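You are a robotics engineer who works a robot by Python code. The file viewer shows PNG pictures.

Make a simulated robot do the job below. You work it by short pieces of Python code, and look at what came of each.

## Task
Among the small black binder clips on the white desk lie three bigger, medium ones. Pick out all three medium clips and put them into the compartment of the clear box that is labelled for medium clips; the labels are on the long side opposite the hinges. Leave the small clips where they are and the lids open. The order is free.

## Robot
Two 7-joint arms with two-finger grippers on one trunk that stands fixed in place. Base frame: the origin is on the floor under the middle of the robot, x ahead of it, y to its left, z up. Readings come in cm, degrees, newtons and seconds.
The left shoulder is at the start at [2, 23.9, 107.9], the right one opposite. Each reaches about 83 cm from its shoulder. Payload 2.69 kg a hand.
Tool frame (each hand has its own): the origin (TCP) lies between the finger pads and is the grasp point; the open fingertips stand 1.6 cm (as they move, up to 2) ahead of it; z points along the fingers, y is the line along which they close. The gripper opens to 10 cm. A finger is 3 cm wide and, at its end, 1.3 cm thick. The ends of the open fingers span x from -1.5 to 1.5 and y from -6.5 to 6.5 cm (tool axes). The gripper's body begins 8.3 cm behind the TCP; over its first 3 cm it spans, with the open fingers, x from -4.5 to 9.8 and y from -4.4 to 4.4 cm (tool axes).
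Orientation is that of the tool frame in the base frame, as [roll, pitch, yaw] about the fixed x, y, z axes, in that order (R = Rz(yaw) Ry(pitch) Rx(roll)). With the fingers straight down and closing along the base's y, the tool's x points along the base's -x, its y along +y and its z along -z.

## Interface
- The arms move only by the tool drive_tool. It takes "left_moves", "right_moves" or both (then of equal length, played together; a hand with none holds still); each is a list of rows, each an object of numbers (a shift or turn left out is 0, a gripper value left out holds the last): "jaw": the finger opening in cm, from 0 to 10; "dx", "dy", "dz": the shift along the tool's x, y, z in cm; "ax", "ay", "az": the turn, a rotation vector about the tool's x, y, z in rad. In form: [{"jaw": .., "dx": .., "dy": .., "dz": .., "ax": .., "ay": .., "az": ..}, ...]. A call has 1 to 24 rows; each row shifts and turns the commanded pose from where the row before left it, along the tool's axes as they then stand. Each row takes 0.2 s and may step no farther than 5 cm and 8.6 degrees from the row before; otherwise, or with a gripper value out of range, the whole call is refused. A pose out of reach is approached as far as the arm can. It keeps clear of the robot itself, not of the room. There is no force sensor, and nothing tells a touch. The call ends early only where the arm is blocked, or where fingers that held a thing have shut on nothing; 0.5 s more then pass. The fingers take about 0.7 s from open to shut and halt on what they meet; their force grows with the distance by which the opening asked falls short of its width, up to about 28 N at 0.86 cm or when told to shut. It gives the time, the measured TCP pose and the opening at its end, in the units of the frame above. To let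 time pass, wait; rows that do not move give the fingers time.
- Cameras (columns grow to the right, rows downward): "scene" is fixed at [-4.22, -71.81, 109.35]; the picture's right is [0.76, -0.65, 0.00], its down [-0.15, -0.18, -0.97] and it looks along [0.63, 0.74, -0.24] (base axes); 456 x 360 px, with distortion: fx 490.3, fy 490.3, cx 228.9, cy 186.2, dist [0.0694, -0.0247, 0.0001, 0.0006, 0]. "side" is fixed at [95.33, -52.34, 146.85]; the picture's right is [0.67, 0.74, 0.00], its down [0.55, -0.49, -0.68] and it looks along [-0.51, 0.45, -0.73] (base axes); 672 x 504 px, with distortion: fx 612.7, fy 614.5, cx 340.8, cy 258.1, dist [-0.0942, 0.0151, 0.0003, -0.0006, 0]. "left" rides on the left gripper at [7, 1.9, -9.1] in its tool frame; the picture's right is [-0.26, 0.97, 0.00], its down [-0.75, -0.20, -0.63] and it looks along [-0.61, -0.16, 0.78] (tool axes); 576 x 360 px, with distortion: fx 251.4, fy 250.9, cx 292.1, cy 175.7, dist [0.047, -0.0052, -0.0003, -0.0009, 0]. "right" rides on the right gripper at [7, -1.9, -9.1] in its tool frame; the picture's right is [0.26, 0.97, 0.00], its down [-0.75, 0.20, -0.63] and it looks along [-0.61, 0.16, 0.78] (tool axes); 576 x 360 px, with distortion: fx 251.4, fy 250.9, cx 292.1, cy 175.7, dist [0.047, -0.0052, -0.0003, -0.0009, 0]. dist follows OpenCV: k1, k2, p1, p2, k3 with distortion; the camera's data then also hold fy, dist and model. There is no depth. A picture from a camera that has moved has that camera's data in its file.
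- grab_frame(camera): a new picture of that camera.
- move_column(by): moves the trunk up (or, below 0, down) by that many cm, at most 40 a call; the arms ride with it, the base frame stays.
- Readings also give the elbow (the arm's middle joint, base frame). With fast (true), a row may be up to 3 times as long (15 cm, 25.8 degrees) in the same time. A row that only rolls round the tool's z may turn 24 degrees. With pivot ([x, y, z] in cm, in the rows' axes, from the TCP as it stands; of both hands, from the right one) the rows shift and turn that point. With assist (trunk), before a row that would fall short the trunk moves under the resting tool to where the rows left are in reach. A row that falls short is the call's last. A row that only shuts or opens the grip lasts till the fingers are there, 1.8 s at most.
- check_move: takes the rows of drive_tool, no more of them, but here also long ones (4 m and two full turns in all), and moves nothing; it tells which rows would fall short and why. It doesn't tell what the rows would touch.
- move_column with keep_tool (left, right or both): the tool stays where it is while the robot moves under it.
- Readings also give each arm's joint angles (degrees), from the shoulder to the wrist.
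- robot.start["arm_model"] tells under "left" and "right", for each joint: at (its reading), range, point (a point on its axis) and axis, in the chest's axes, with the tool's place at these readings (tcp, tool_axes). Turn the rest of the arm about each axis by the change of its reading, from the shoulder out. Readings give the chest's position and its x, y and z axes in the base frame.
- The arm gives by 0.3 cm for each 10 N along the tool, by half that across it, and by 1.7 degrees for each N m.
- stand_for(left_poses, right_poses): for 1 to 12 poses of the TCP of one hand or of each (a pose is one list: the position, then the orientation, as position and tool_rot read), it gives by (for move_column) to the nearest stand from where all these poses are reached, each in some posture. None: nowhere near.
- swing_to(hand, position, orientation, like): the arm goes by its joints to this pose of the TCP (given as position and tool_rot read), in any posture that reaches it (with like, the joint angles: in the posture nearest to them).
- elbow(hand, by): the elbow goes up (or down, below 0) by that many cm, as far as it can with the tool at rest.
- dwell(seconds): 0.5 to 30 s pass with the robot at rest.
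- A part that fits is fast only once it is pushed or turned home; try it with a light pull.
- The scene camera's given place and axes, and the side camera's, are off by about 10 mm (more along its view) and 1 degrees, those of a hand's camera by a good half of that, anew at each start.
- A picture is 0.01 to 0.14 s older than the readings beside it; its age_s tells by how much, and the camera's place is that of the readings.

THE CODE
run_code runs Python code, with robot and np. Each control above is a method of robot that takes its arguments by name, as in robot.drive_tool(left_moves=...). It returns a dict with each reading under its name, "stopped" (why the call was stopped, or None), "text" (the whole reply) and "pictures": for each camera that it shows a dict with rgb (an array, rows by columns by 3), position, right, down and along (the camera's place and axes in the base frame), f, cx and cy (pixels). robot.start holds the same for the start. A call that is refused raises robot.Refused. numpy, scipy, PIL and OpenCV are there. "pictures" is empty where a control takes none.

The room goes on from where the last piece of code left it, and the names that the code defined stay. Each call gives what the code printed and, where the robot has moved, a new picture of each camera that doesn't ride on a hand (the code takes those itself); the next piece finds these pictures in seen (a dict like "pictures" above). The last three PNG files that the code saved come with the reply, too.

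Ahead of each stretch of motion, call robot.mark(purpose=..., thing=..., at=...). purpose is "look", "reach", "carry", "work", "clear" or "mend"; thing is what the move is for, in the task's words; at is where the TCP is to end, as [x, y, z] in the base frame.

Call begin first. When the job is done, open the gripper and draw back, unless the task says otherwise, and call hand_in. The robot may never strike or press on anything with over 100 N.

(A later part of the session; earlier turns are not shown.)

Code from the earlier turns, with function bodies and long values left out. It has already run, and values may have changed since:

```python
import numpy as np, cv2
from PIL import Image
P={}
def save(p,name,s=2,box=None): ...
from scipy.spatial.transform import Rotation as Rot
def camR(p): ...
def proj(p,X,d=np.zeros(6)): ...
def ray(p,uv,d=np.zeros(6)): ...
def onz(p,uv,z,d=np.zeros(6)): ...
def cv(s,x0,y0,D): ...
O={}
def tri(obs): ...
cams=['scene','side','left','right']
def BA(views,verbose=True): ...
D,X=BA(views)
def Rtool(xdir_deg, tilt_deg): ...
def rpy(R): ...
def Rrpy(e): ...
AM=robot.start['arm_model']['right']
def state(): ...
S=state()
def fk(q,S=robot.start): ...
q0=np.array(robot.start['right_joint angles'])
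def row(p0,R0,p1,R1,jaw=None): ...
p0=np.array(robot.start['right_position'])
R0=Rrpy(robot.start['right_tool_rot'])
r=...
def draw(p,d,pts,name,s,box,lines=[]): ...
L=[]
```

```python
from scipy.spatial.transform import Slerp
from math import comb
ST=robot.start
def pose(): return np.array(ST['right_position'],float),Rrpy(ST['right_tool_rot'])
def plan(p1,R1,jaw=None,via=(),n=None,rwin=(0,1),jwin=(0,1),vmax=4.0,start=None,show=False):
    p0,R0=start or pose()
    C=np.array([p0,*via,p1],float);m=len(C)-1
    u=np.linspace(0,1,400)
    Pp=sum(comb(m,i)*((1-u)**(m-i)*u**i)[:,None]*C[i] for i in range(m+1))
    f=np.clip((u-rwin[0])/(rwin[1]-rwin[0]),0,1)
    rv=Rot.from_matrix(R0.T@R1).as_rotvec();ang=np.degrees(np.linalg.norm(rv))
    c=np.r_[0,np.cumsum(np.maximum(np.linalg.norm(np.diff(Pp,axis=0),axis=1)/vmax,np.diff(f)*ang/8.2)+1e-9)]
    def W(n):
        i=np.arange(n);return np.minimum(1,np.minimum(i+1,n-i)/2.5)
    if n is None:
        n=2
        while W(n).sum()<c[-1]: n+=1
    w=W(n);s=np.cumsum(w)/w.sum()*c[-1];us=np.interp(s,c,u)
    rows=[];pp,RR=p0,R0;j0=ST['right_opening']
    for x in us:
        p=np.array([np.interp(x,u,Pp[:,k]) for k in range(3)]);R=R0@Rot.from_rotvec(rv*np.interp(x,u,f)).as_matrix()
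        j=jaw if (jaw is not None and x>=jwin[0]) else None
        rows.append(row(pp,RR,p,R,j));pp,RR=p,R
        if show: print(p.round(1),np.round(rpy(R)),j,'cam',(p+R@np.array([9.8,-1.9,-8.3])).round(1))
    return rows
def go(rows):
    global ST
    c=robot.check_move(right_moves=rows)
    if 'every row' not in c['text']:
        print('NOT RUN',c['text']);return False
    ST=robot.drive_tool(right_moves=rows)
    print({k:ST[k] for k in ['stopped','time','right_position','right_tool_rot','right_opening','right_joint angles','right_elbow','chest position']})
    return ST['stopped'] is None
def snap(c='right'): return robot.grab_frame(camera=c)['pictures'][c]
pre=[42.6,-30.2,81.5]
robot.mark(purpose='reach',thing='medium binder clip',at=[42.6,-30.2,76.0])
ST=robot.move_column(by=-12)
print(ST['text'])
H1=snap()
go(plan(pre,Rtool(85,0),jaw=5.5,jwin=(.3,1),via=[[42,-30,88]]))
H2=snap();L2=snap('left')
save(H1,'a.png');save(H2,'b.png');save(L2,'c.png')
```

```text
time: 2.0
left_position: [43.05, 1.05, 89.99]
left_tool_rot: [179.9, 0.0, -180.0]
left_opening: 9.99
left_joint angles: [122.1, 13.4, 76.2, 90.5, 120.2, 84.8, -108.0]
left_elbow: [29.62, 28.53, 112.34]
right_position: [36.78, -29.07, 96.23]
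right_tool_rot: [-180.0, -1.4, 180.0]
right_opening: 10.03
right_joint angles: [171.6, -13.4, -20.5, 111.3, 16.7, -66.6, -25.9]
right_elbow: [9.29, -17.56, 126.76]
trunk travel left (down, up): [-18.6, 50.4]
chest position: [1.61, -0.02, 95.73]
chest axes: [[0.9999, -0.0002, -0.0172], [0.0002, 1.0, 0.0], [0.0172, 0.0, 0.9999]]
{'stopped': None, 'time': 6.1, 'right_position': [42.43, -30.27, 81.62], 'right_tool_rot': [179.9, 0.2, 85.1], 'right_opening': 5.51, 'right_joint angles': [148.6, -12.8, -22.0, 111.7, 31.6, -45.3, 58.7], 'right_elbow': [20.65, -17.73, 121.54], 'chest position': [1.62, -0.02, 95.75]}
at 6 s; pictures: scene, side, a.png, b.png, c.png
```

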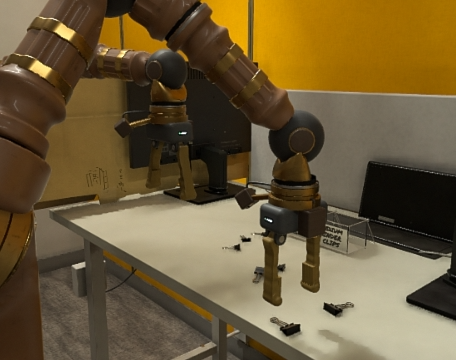

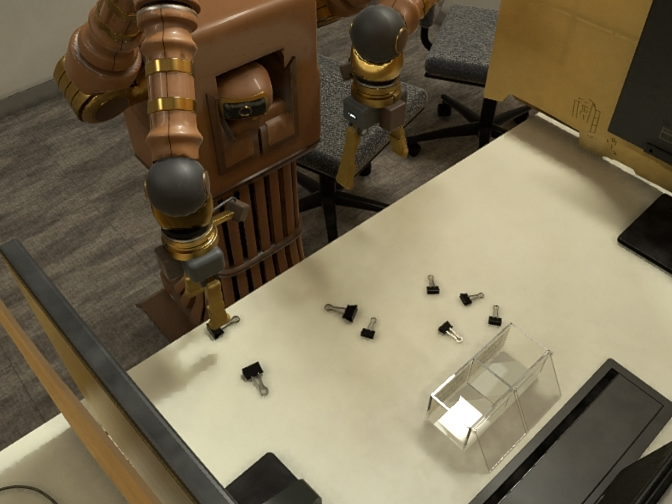

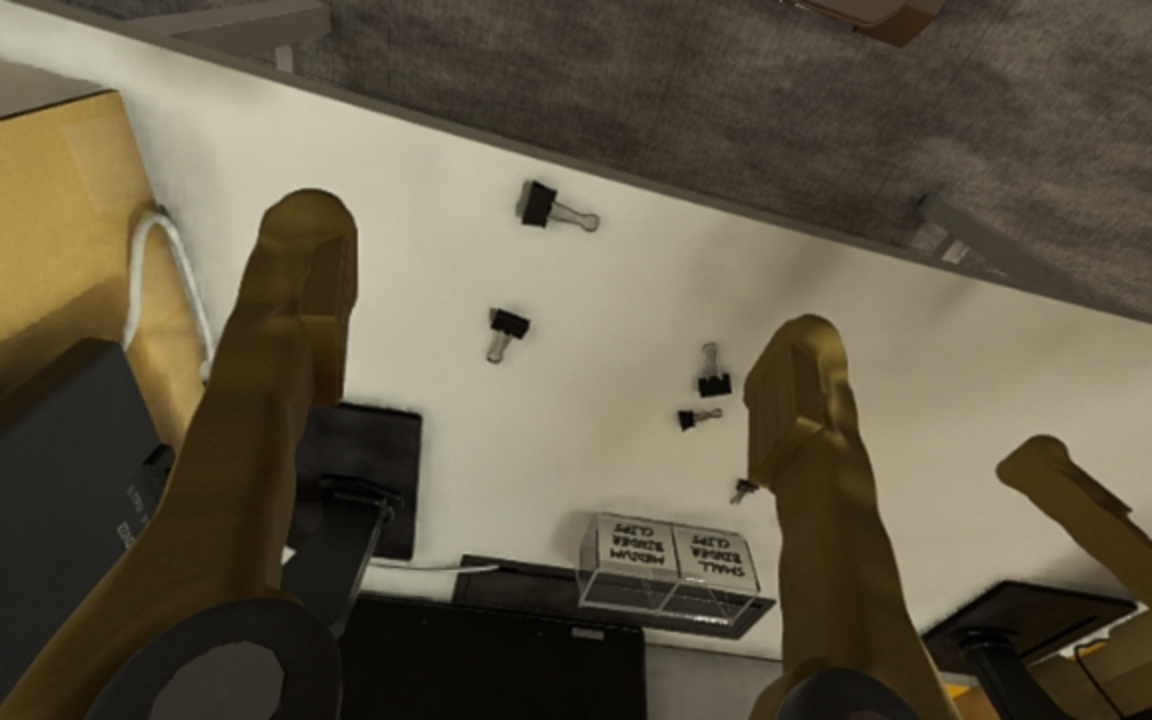

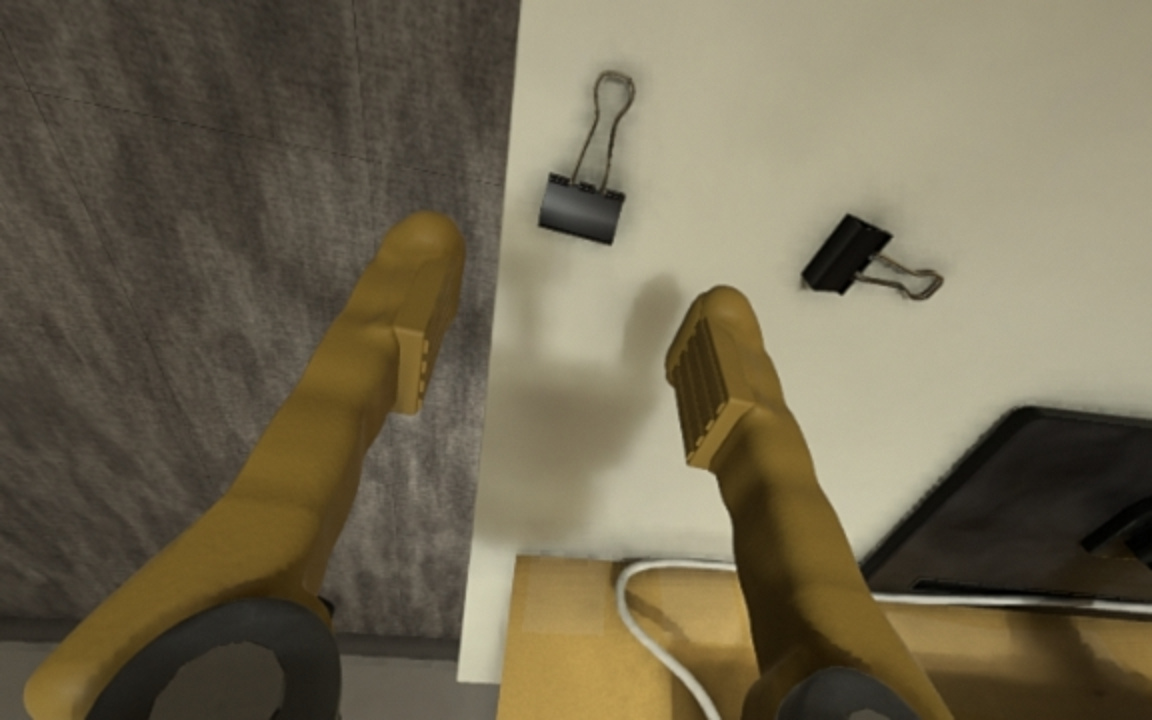

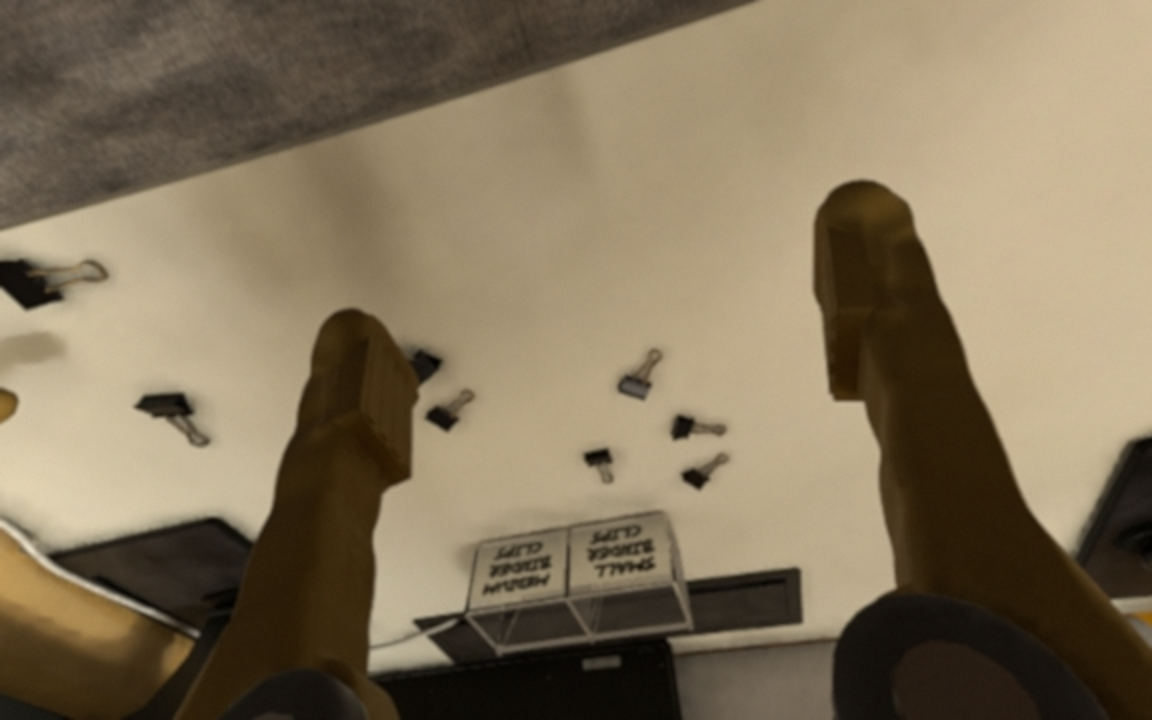

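```python
save(H2,'a.png',5,(255,20,485,160))
save(H1,'b.png',8,(235,80,385,225))
save(H1,'c.png',8,(275,235,395,325))
```

```text
at 6 s; pictures: a.png, b.png, c.png
```

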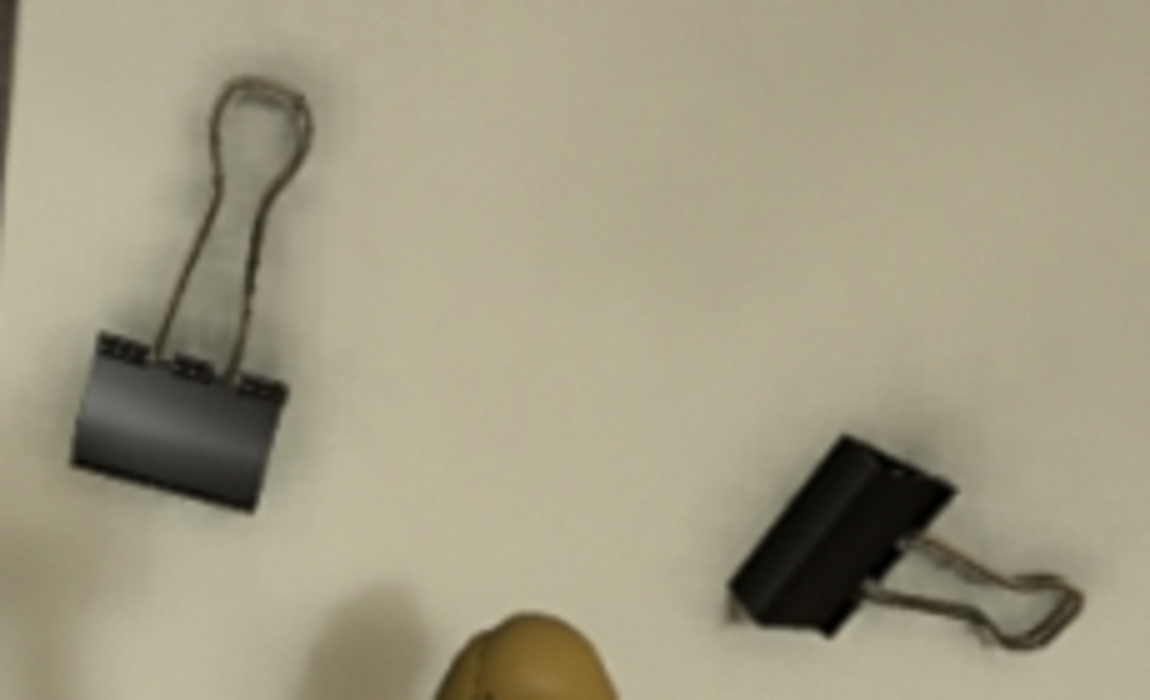

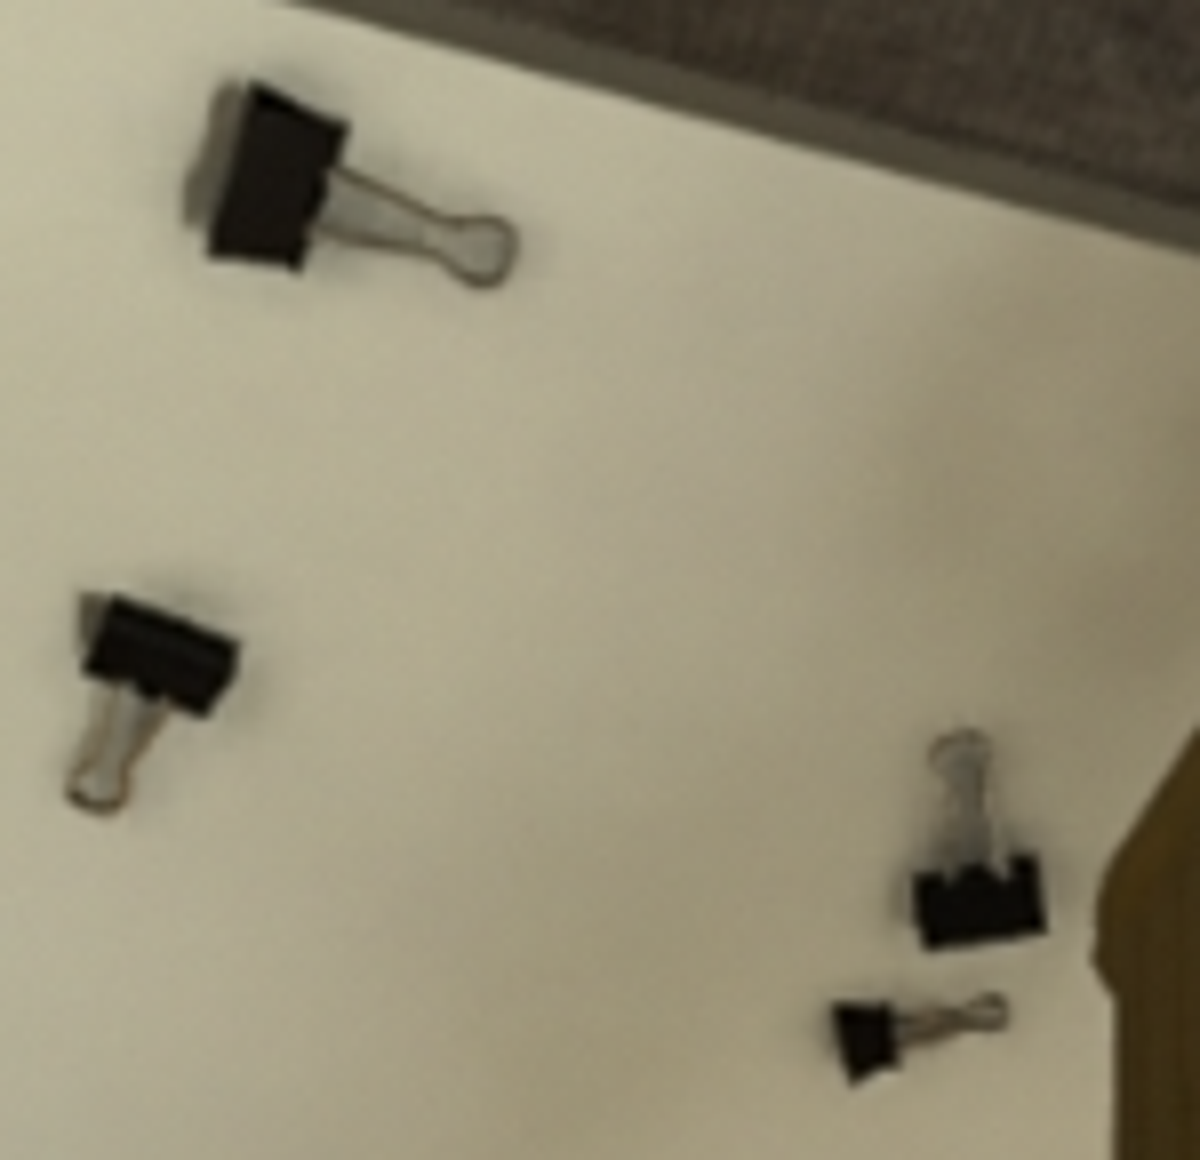

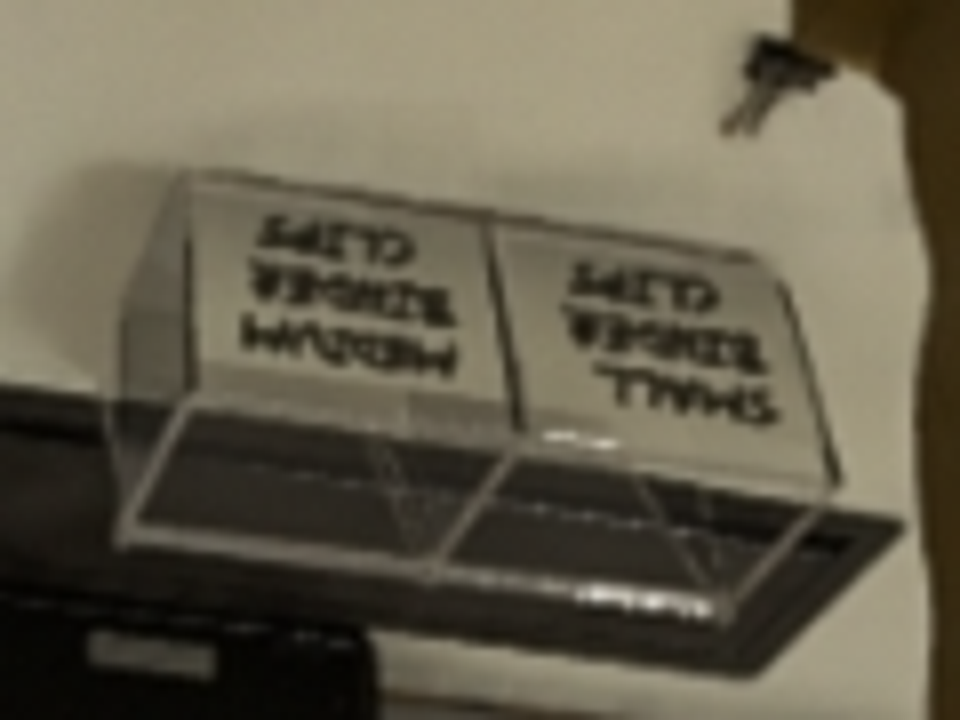

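```python
oH2={**cv(5,255,20,dict(Ab1=(70,464),Ab2=(254,514),Am1=(100,334),Am2=(288,392),Al=(262,130),At=(268,83),Bbb1=(846,434),Bbb2=(729,588),Bm1=(957,489),Bm2=(831,636),Bl=(1030,612))),**cv(2,0,0,dict(card=(517,555)))}
oH1={**cv(8,235,80,dict(Ab2=(207,256),Am1=(348,126),Am2=(301,271),Al=(480,250),At=(516,255),Bbb2=(113,594),Bbb1=(240,642),Bm1=(207,716),Bm2=(83,672),Bl=(99,785),A=(277,182),B=(162,657),C=(980,905),Cl=(960,755),s1=(866,1040),s1l=(985,1013))),
 **cv(8,275,235,dict(FR=(192,397),FM=(521,438),FL=(838,487),BL=(722,612),BM=(432,572),BR=(122,535),bFR=(187,174))),**cv(2,0,0,dict(card=(117,90)))}
O['right'].update(cv(2,0,0,dict(card=(236,57))));O['right'].update(cv(6,240,50,dict(Ab2=(167,189),Am2=(221,201),Am1=(250,111),Bbb2=(105,414),Bbb1=(182,444),Bm1=(162,492),Bm2=(90,463))))
O['scene'].update(cv(4,200,170,dict(Ab2=(402,615),Ab1=(340,635),Bbb1=(495,554),Bbb2=(541,584))))
oL2=cv(2,0,0,dict(Al=(91,271),B=(165,405),Bl=(198,438),s1=(443,417),s1l=(466,396),s2=(634,386),s3=(683,427),s4=(695,477),s5=(598,458),s5l=(606,477),FR=(467,613),FM=(567,598),FL=(674,582),BL=(691,628),BM=(591,639),BR=(498,651)))
views=[(c,P[c],O[c]) for c in cams]+[('right',H1,oH1),('right',H2,oH2),('left',L2,oL2)]
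D,X=BA(views)
pp,RR=pose()
def fingers(pp,RR,op,zt=1.9):
    return [[pp+RR@np.array(v) for v in [(-1.5,sg*(op/2+1.3),zt),(1.5,sg*(op/2+1.3),zt),(1.5,sg*op/2,zt),(-1.5,sg*op/2,zt),(-1.5,sg*(op/2+1.3),zt)]] for sg in (1,-1)]
draw(H2,D['right'],[pp],'a.png',4,(160,20,420,260),fingers(pp,RR,5.5))
draw(seen['scene'],D['scene'],[pp],'b.png',8,(240,240,370,350),fingers(pp,RR,5.5))
```

```text
rms 0.40001223438461636
scene [-0.33 -0.16 -1.78] [ 0.38 -0.11 -0.68]
side [ 0.61 -0.7  -0.7 ] [ 0.1  -0.28 -0.13]
left [0.23 0.14 0.78] [ 0.57 -0.79  0.32]
right [ 0.27 -0.15  0.41] [-0.19  0.32 -0.65]
A [ 42.73 -30.11  74.16] [ 42.89 -30.43  73.81] [0.08 0.08 0.35]
Ab1 [ 41.33 -30.62  74.93] [ 40.99 -30.73  74.81] [0.06 0.08 0.35]
Ab2 [ 43.9  -30.88  74.92] [ 43.79 -31.18  74.76] [0.06 0.06 0.35]
Al [ 43.05 -26.54  73.91] [ 43.16 -26.86  73.65] [0.06 0.06 0.35]
Am1 [ 41.5  -29.12  74.28] [ 41.4  -29.4   74.06] [0.06 0.06 0.37]
Am2 [ 44.01 -29.35  74.39] [ 44.   -29.67  74.01] [0.07 0.07 0.37]
At [ 42.98 -26.02  73.97] [ 42.92 -26.17  73.73] [0.07 0.06 0.4 ]
B [ 52.23 -30.13  74.22] [ 52.48 -30.53  73.97] [0.09 0.1  0.35]
BL [79.84 -0.58 80.24] [80.72 -0.61 79.89] [0.27 0.27 0.38]
BM [79.93 -8.85 80.25] [80.73 -9.07 80.  ] [0.23 0.25 0.37]
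BR [ 80.04 -17.05  80.26] [ 80.75 -17.36  80.1 ] [0.22 0.24 0.37]
Bbb1 [ 51.79 -28.77  73.84] [ 51.83 -29.1   73.57] [0.11 0.09 0.36]
Bbb2 [ 51.37 -31.31  73.83] [ 51.35 -31.65  73.61] [0.1  0.09 0.36]
Bl [ 55.76 -30.79  74.01] [ 56.04 -31.17  73.73] [0.1  0.11 0.35]
Bm1 [ 53.35 -29.06  74.34] [ 53.79 -29.52  73.63] [0.17 0.11 0.4 ]
Bm2 [ 52.78 -31.46  74.53] [ 53.1  -31.99  73.98] [0.15 0.11 0.38]
C [ 53.8  -12.91  74.27] [ 54.2  -13.13  73.77] [0.14 0.13 0.36]
Cl [ 50.68 -14.61  73.96] [ 51.03 -14.84  73.48] [0.13 0.12 0.36]
FL [73.28 -0.52 79.86] [74.03 -0.56 79.46] [0.23 0.24 0.37]
FM [73.52 -8.87 79.86] [74.16 -9.07 79.55] [0.21 0.22 0.37]
FR [ 73.59 -17.09  79.99] [ 74.2  -17.42  79.74] [0.19 0.2  0.37]
bFR [ 73.61 -17.12  74.13] [ 73.78 -17.66  73.78] [0.19 0.21 0.38]
card [ 42.91 -53.06  74.18] [ 42.45 -53.61  74.2 ] [0.13 0.15 0.37]
s1 [ 58.27 -13.47  74.04] [ 58.75 -13.73  73.63] [0.15 0.14 0.36]
s1l [ 56.99 -11.19  73.91] [ 57.52 -11.46  73.55] [0.15 0.15 0.36]
s2 [59.   -0.1  74.01] [ 5.954e+01 -7.000e-02  7.334e+01] [0.2  0.19 0.37]
s3 [63.67  2.31 74.08] [64.28  2.41 73.45] [0.22 0.2  0.38]
s4 [69.47  2.42 74.05] [70.11  2.58 73.49] [0.23 0.23 0.38]
s5 [65.23 -4.21 74.16] [65.86 -4.28 73.63] [0.2  0.19 0.37]
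s5l [67.92 -4.14 73.86] [68.48 -4.44 73.65] [0.22 0.22 0.38]
at 6 s; pictures: a.png, b.png
```

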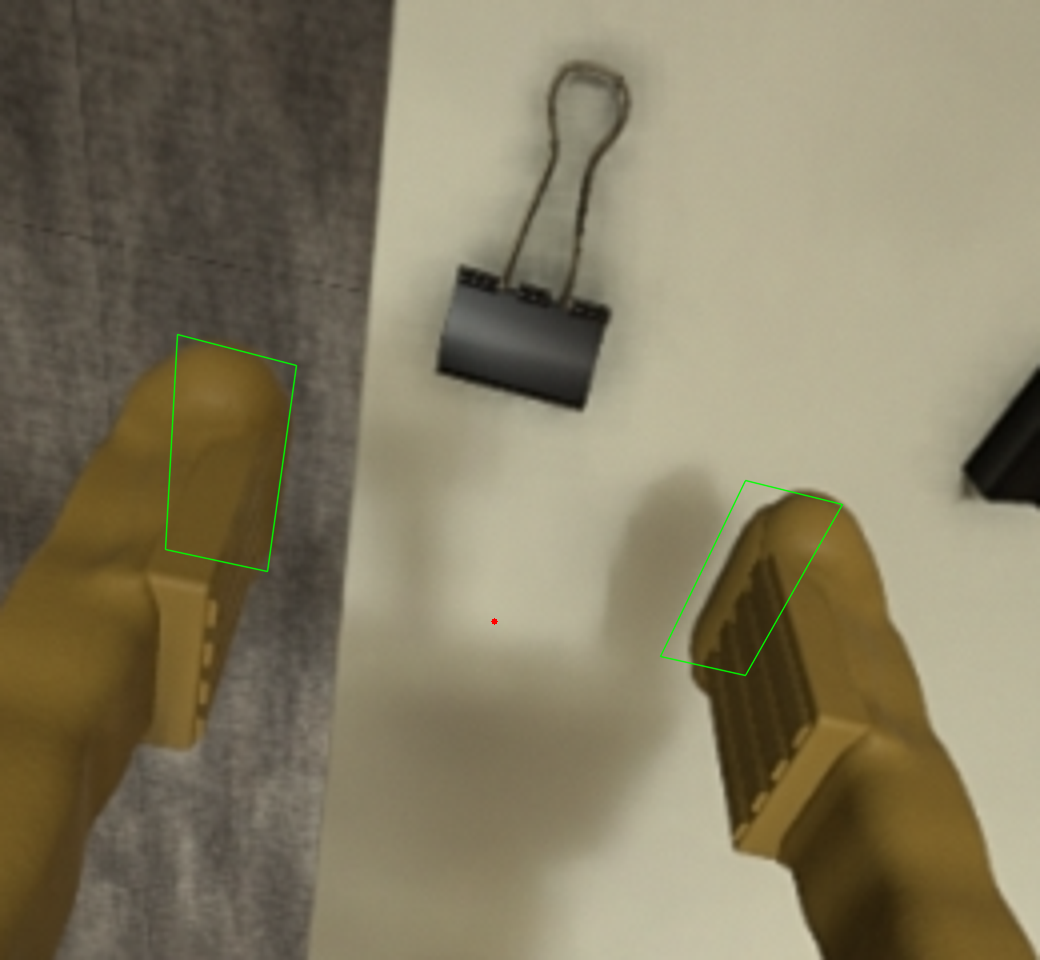

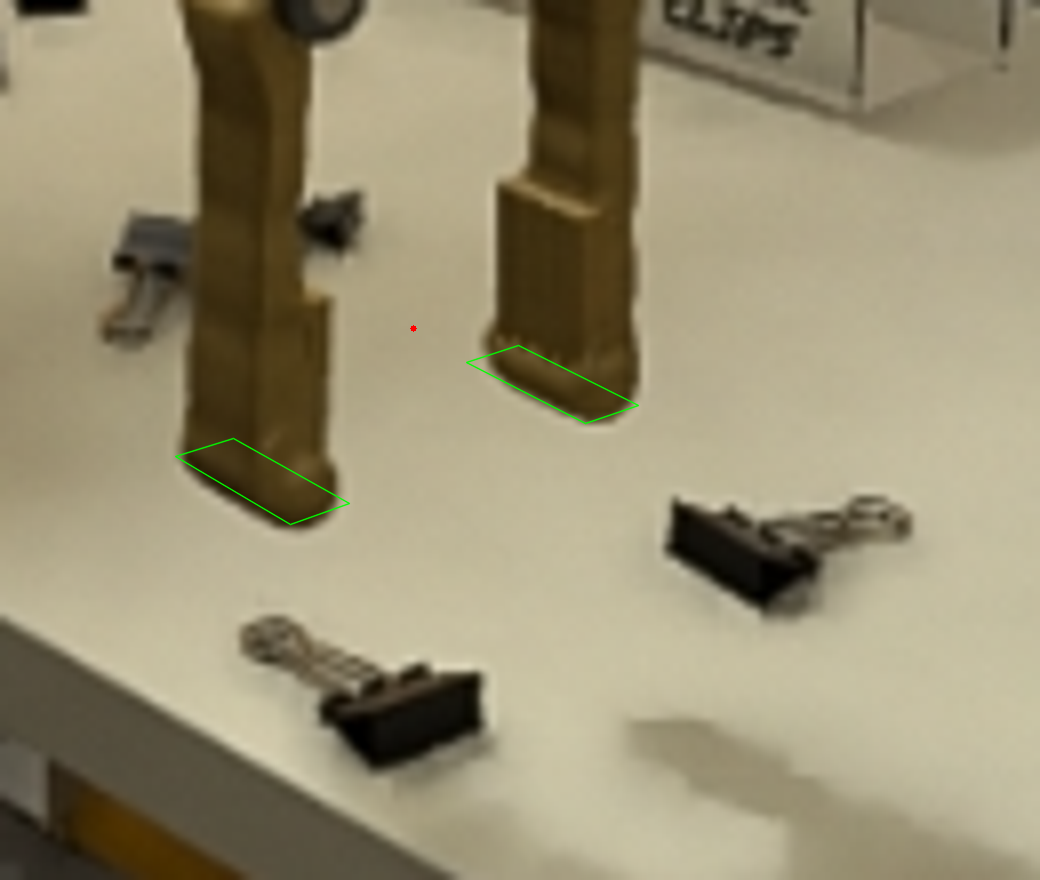

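```python
g=[42.66,-30.15,75.95]
robot.mark(purpose='reach',thing='medium binder clip',at=g)
go(plan(g,Rtool(84.7,0),jaw=4.2,vmax=2))
H3=snap();Sc=snap('scene');L3=snap('left')
pp,RR=pose()
draw(H3,D['right'],[X[k] for k in ['Ab1','Ab2','Am1','Am2','At']],'a.png',4,(160,20,420,260),fingers(pp,RR,4.2))
save(Sc,'b.png',10,(245,280,335,355))
save(L3,'c.png',8,(0,100,100,200))
```

```text
{'stopped': None, 'time': 7.6, 'right_position': [42.63, -30.14, 76.01], 'right_tool_rot': [179.9, -0.1, 84.6], 'right_opening': 4.19, 'right_joint angles': [141.9, -9.8, -19.4, 112.4, 34.3, -36.8, 57.2], 'right_elbow': [24.03, -19.46, 119.11], 'chest position': [1.61, -0.02, 95.75]}
at 8 s; pictures: scene, side, a.png, b.png, c.png
```

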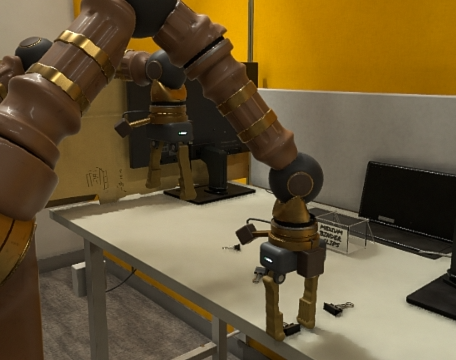

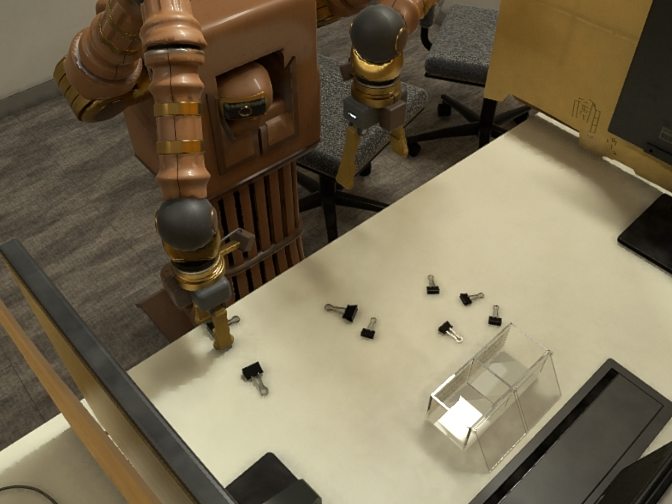

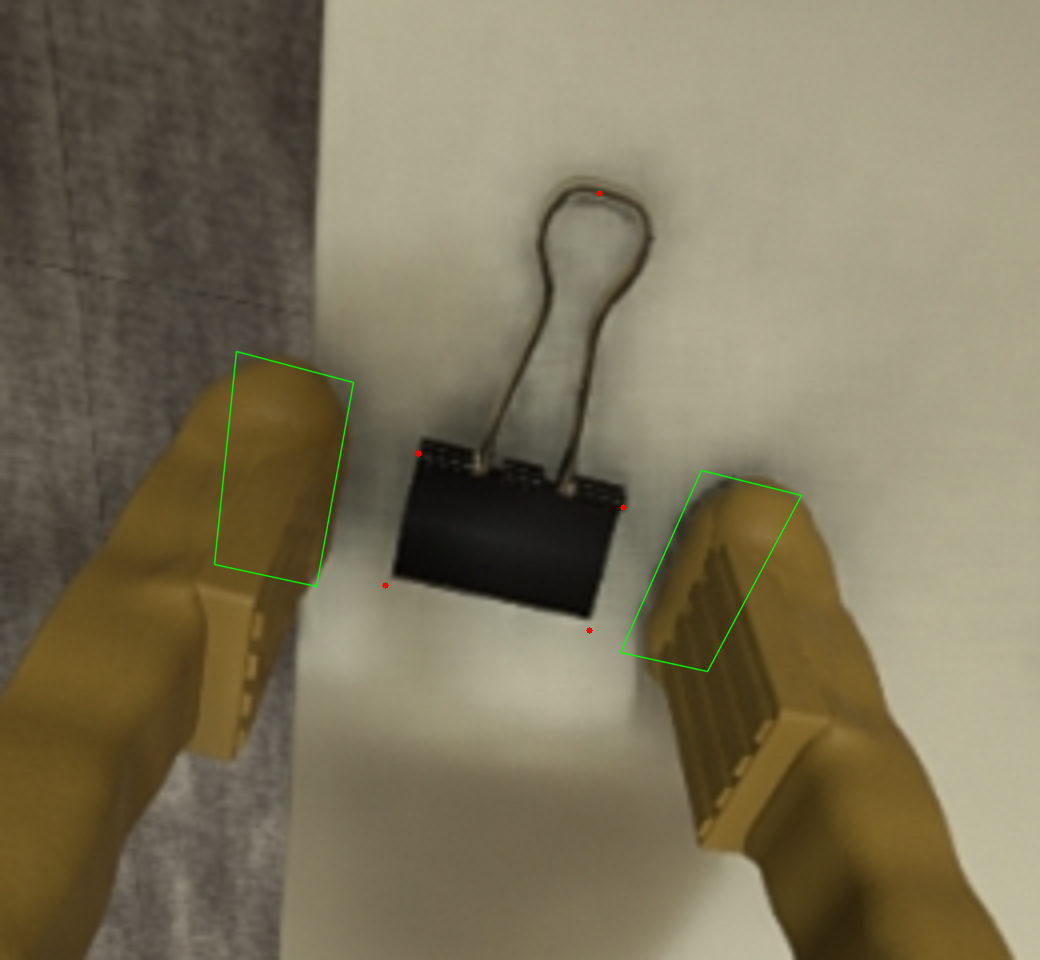

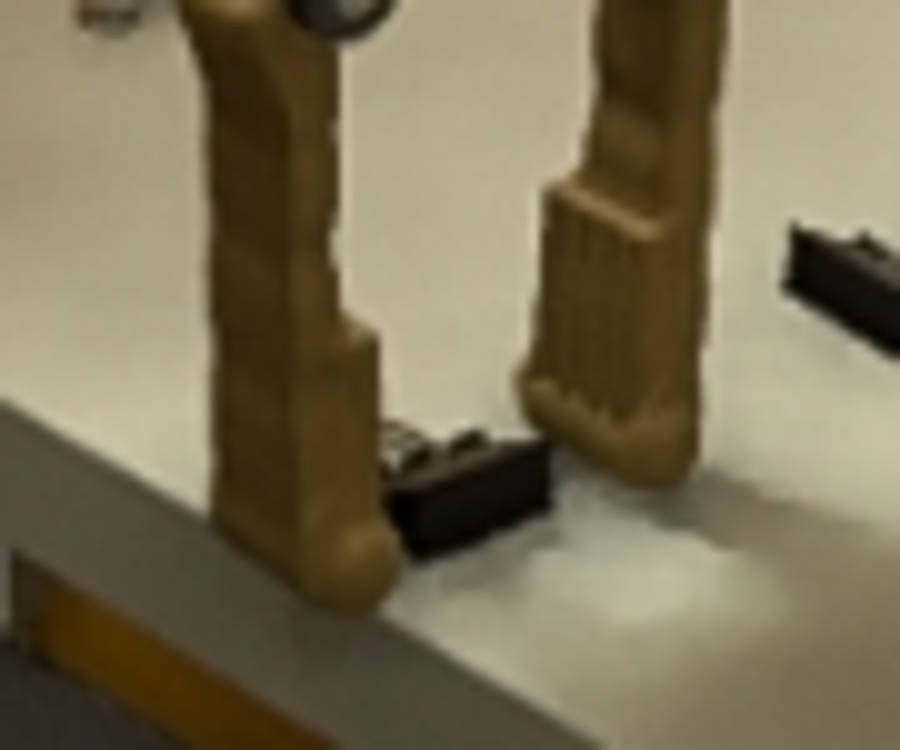

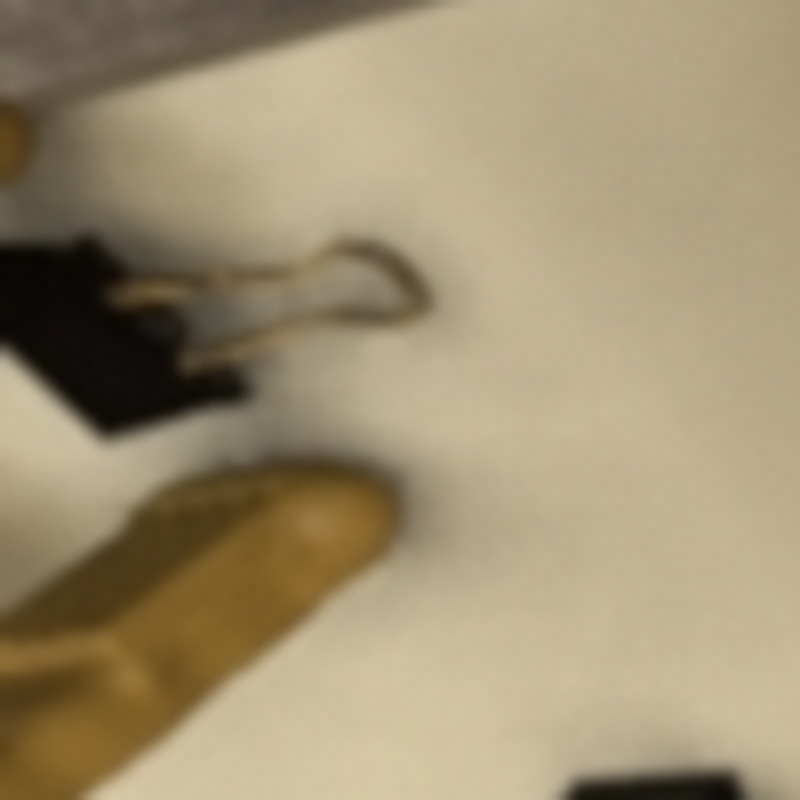

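```python
robot.mark(purpose='reach',thing='medium binder clip',at=[42.63,-30.14,75.8])
go([dict(dz=0.2),dict(jaw=1.6)])
H4=snap();Sc=snap('scene')
save(H4,'a.png',4,(160,20,420,260));save(Sc,'b.png',10,(245,280,335,355))
```

```text
{'stopped': None, 'time': 8.5, 'right_position': [42.68, -30.16, 75.87], 'right_tool_rot': [180.0, 0.0, 84.6], 'right_opening': 2.55, 'right_joint angles': [141.6, -9.9, -19.5, 112.1, 34.2, -36.9, 57.4], 'right_elbow': [23.77, -19.67, 119.37], 'chest position': [1.58, -0.01, 95.75]}
at 9 s; pictures: scene, side, a.png, b.png
```

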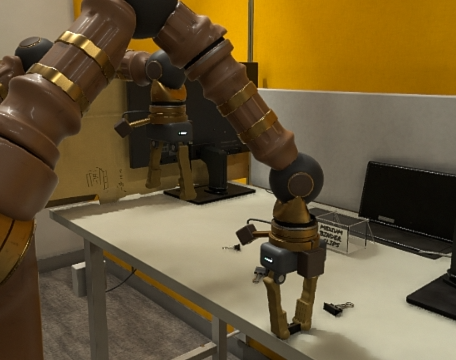

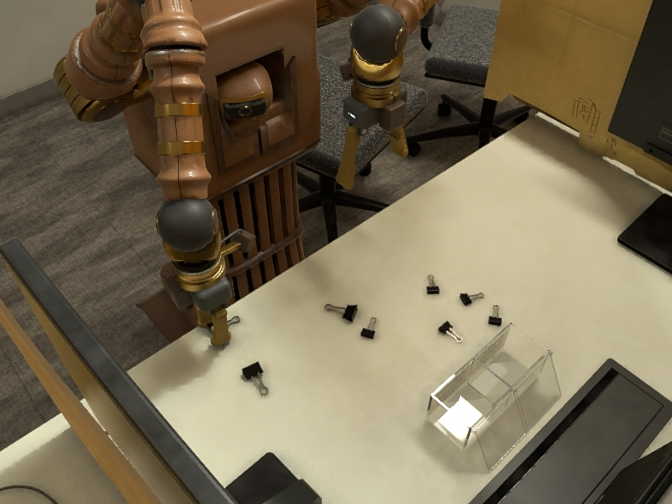

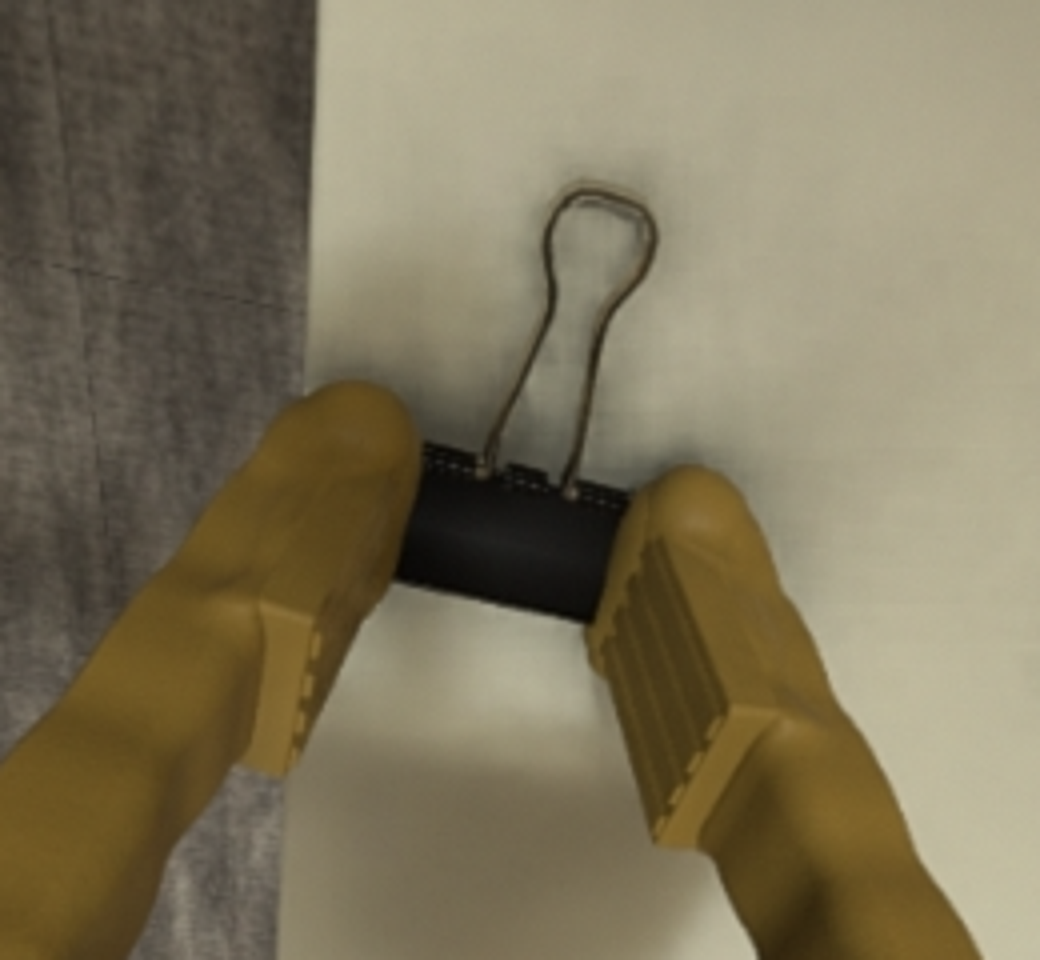

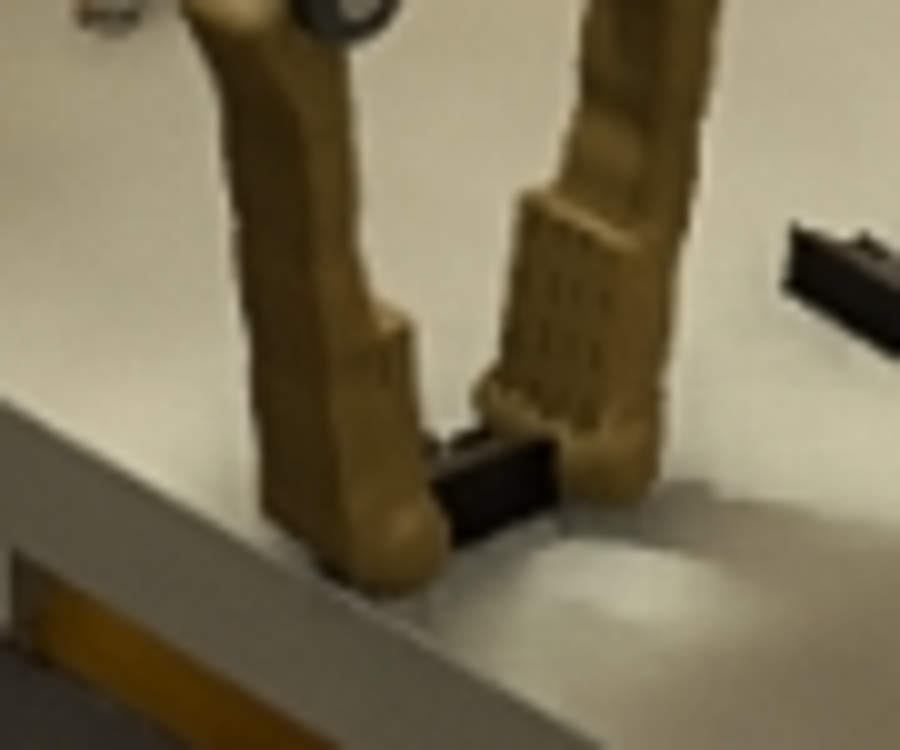

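```python
preB=[75.0,-13.0,86.0];RB=Rtool(181,-44)
robot.mark(purpose='carry',thing='medium binder clip',at=[76.7,-13.0,79.8])
rows=plan(preB,RB,via=[[43,-30,87],[60,-18,88]],rwin=(.05,.97),show=True)
print(len(rows))
go(rows)
H5=snap();Sc=snap('scene');Si=snap('side')
save(H5,'a.png',2.5);save(Sc,'b.png',7,(265,150,395,270));save(Si,'c.png',5,(400,280,590,490))
```

```text
[ 42.8 -30.1  77.3] [180.   0.  85.] None cam [ 41.9 -20.1  85.6]
[ 43.3 -29.8  79. ] [178.   2.  90.] None cam [ 41.1 -19.7  86.9]
[ 44.2 -29.1  80.7] [176.   5.  96.] None cam [ 40.5 -19.   88. ]
[ 45.5 -28.3  82.2] [174.   8. 103.] None cam [ 40.4 -18.4  88.8]
[ 47.1 -27.2  83.4] [172.  11. 109.] None cam [ 40.6 -17.7  89.4]
[ 49.  -26.   84.5] [171.  14. 116.] None cam [ 41.2 -17.1  89.7]
[ 51.2 -24.7  85.3] [170.  18. 122.] None cam [ 42.2 -16.5  89.7]
[ 53.7 -23.2  85.9] [169.  22. 129.] None cam [ 43.5 -16.   89.6]
[ 56.3 -21.7  86.4] [169.  25. 135.] None cam [ 45.2 -15.6  89.3]
[ 59.1 -20.2  86.7] [170.  29. 142.] None cam [ 47.2 -15.2  88.8]
[ 62.  -18.6  86.8] [171.  32. 149.] None cam [ 49.6 -15.   88.2]
[ 65.  -17.1  86.8] [172.  36. 157.] None cam [ 52.2 -15.   87.5]
[ 68.1 -15.7  86.7] [174.  39. 165.] None cam [ 55.1 -15.1  86.8]
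[ 71.1 -14.4  86.4] [177.  42. 174.] None cam [ 58.2 -15.3  86. ]
[ 73.6 -13.5  86.2] [ 180.   44. -179.] None cam [ 60.8 -15.6  85.3]
[ 75. -13.  86.] [-180.   44. -179.] None cam [ 62.2 -15.1  85.2]
16
{'stopped': None, 'time': 12.3, 'right_position': [74.92, -12.95, 85.97], 'right_tool_rot': [179.7, 44.1, -179.4], 'right_opening': 2.55, 'right_joint angles': [121.3, -11.9, -0.3, 52.4, -4.5, -24.1, 15.3], 'right_elbow': [30.47, -17.38, 109.81], 'chest position': [1.66, -0.02, 95.97]}
at 12 s; pictures: scene, side, a.png, b.png, c.png
```

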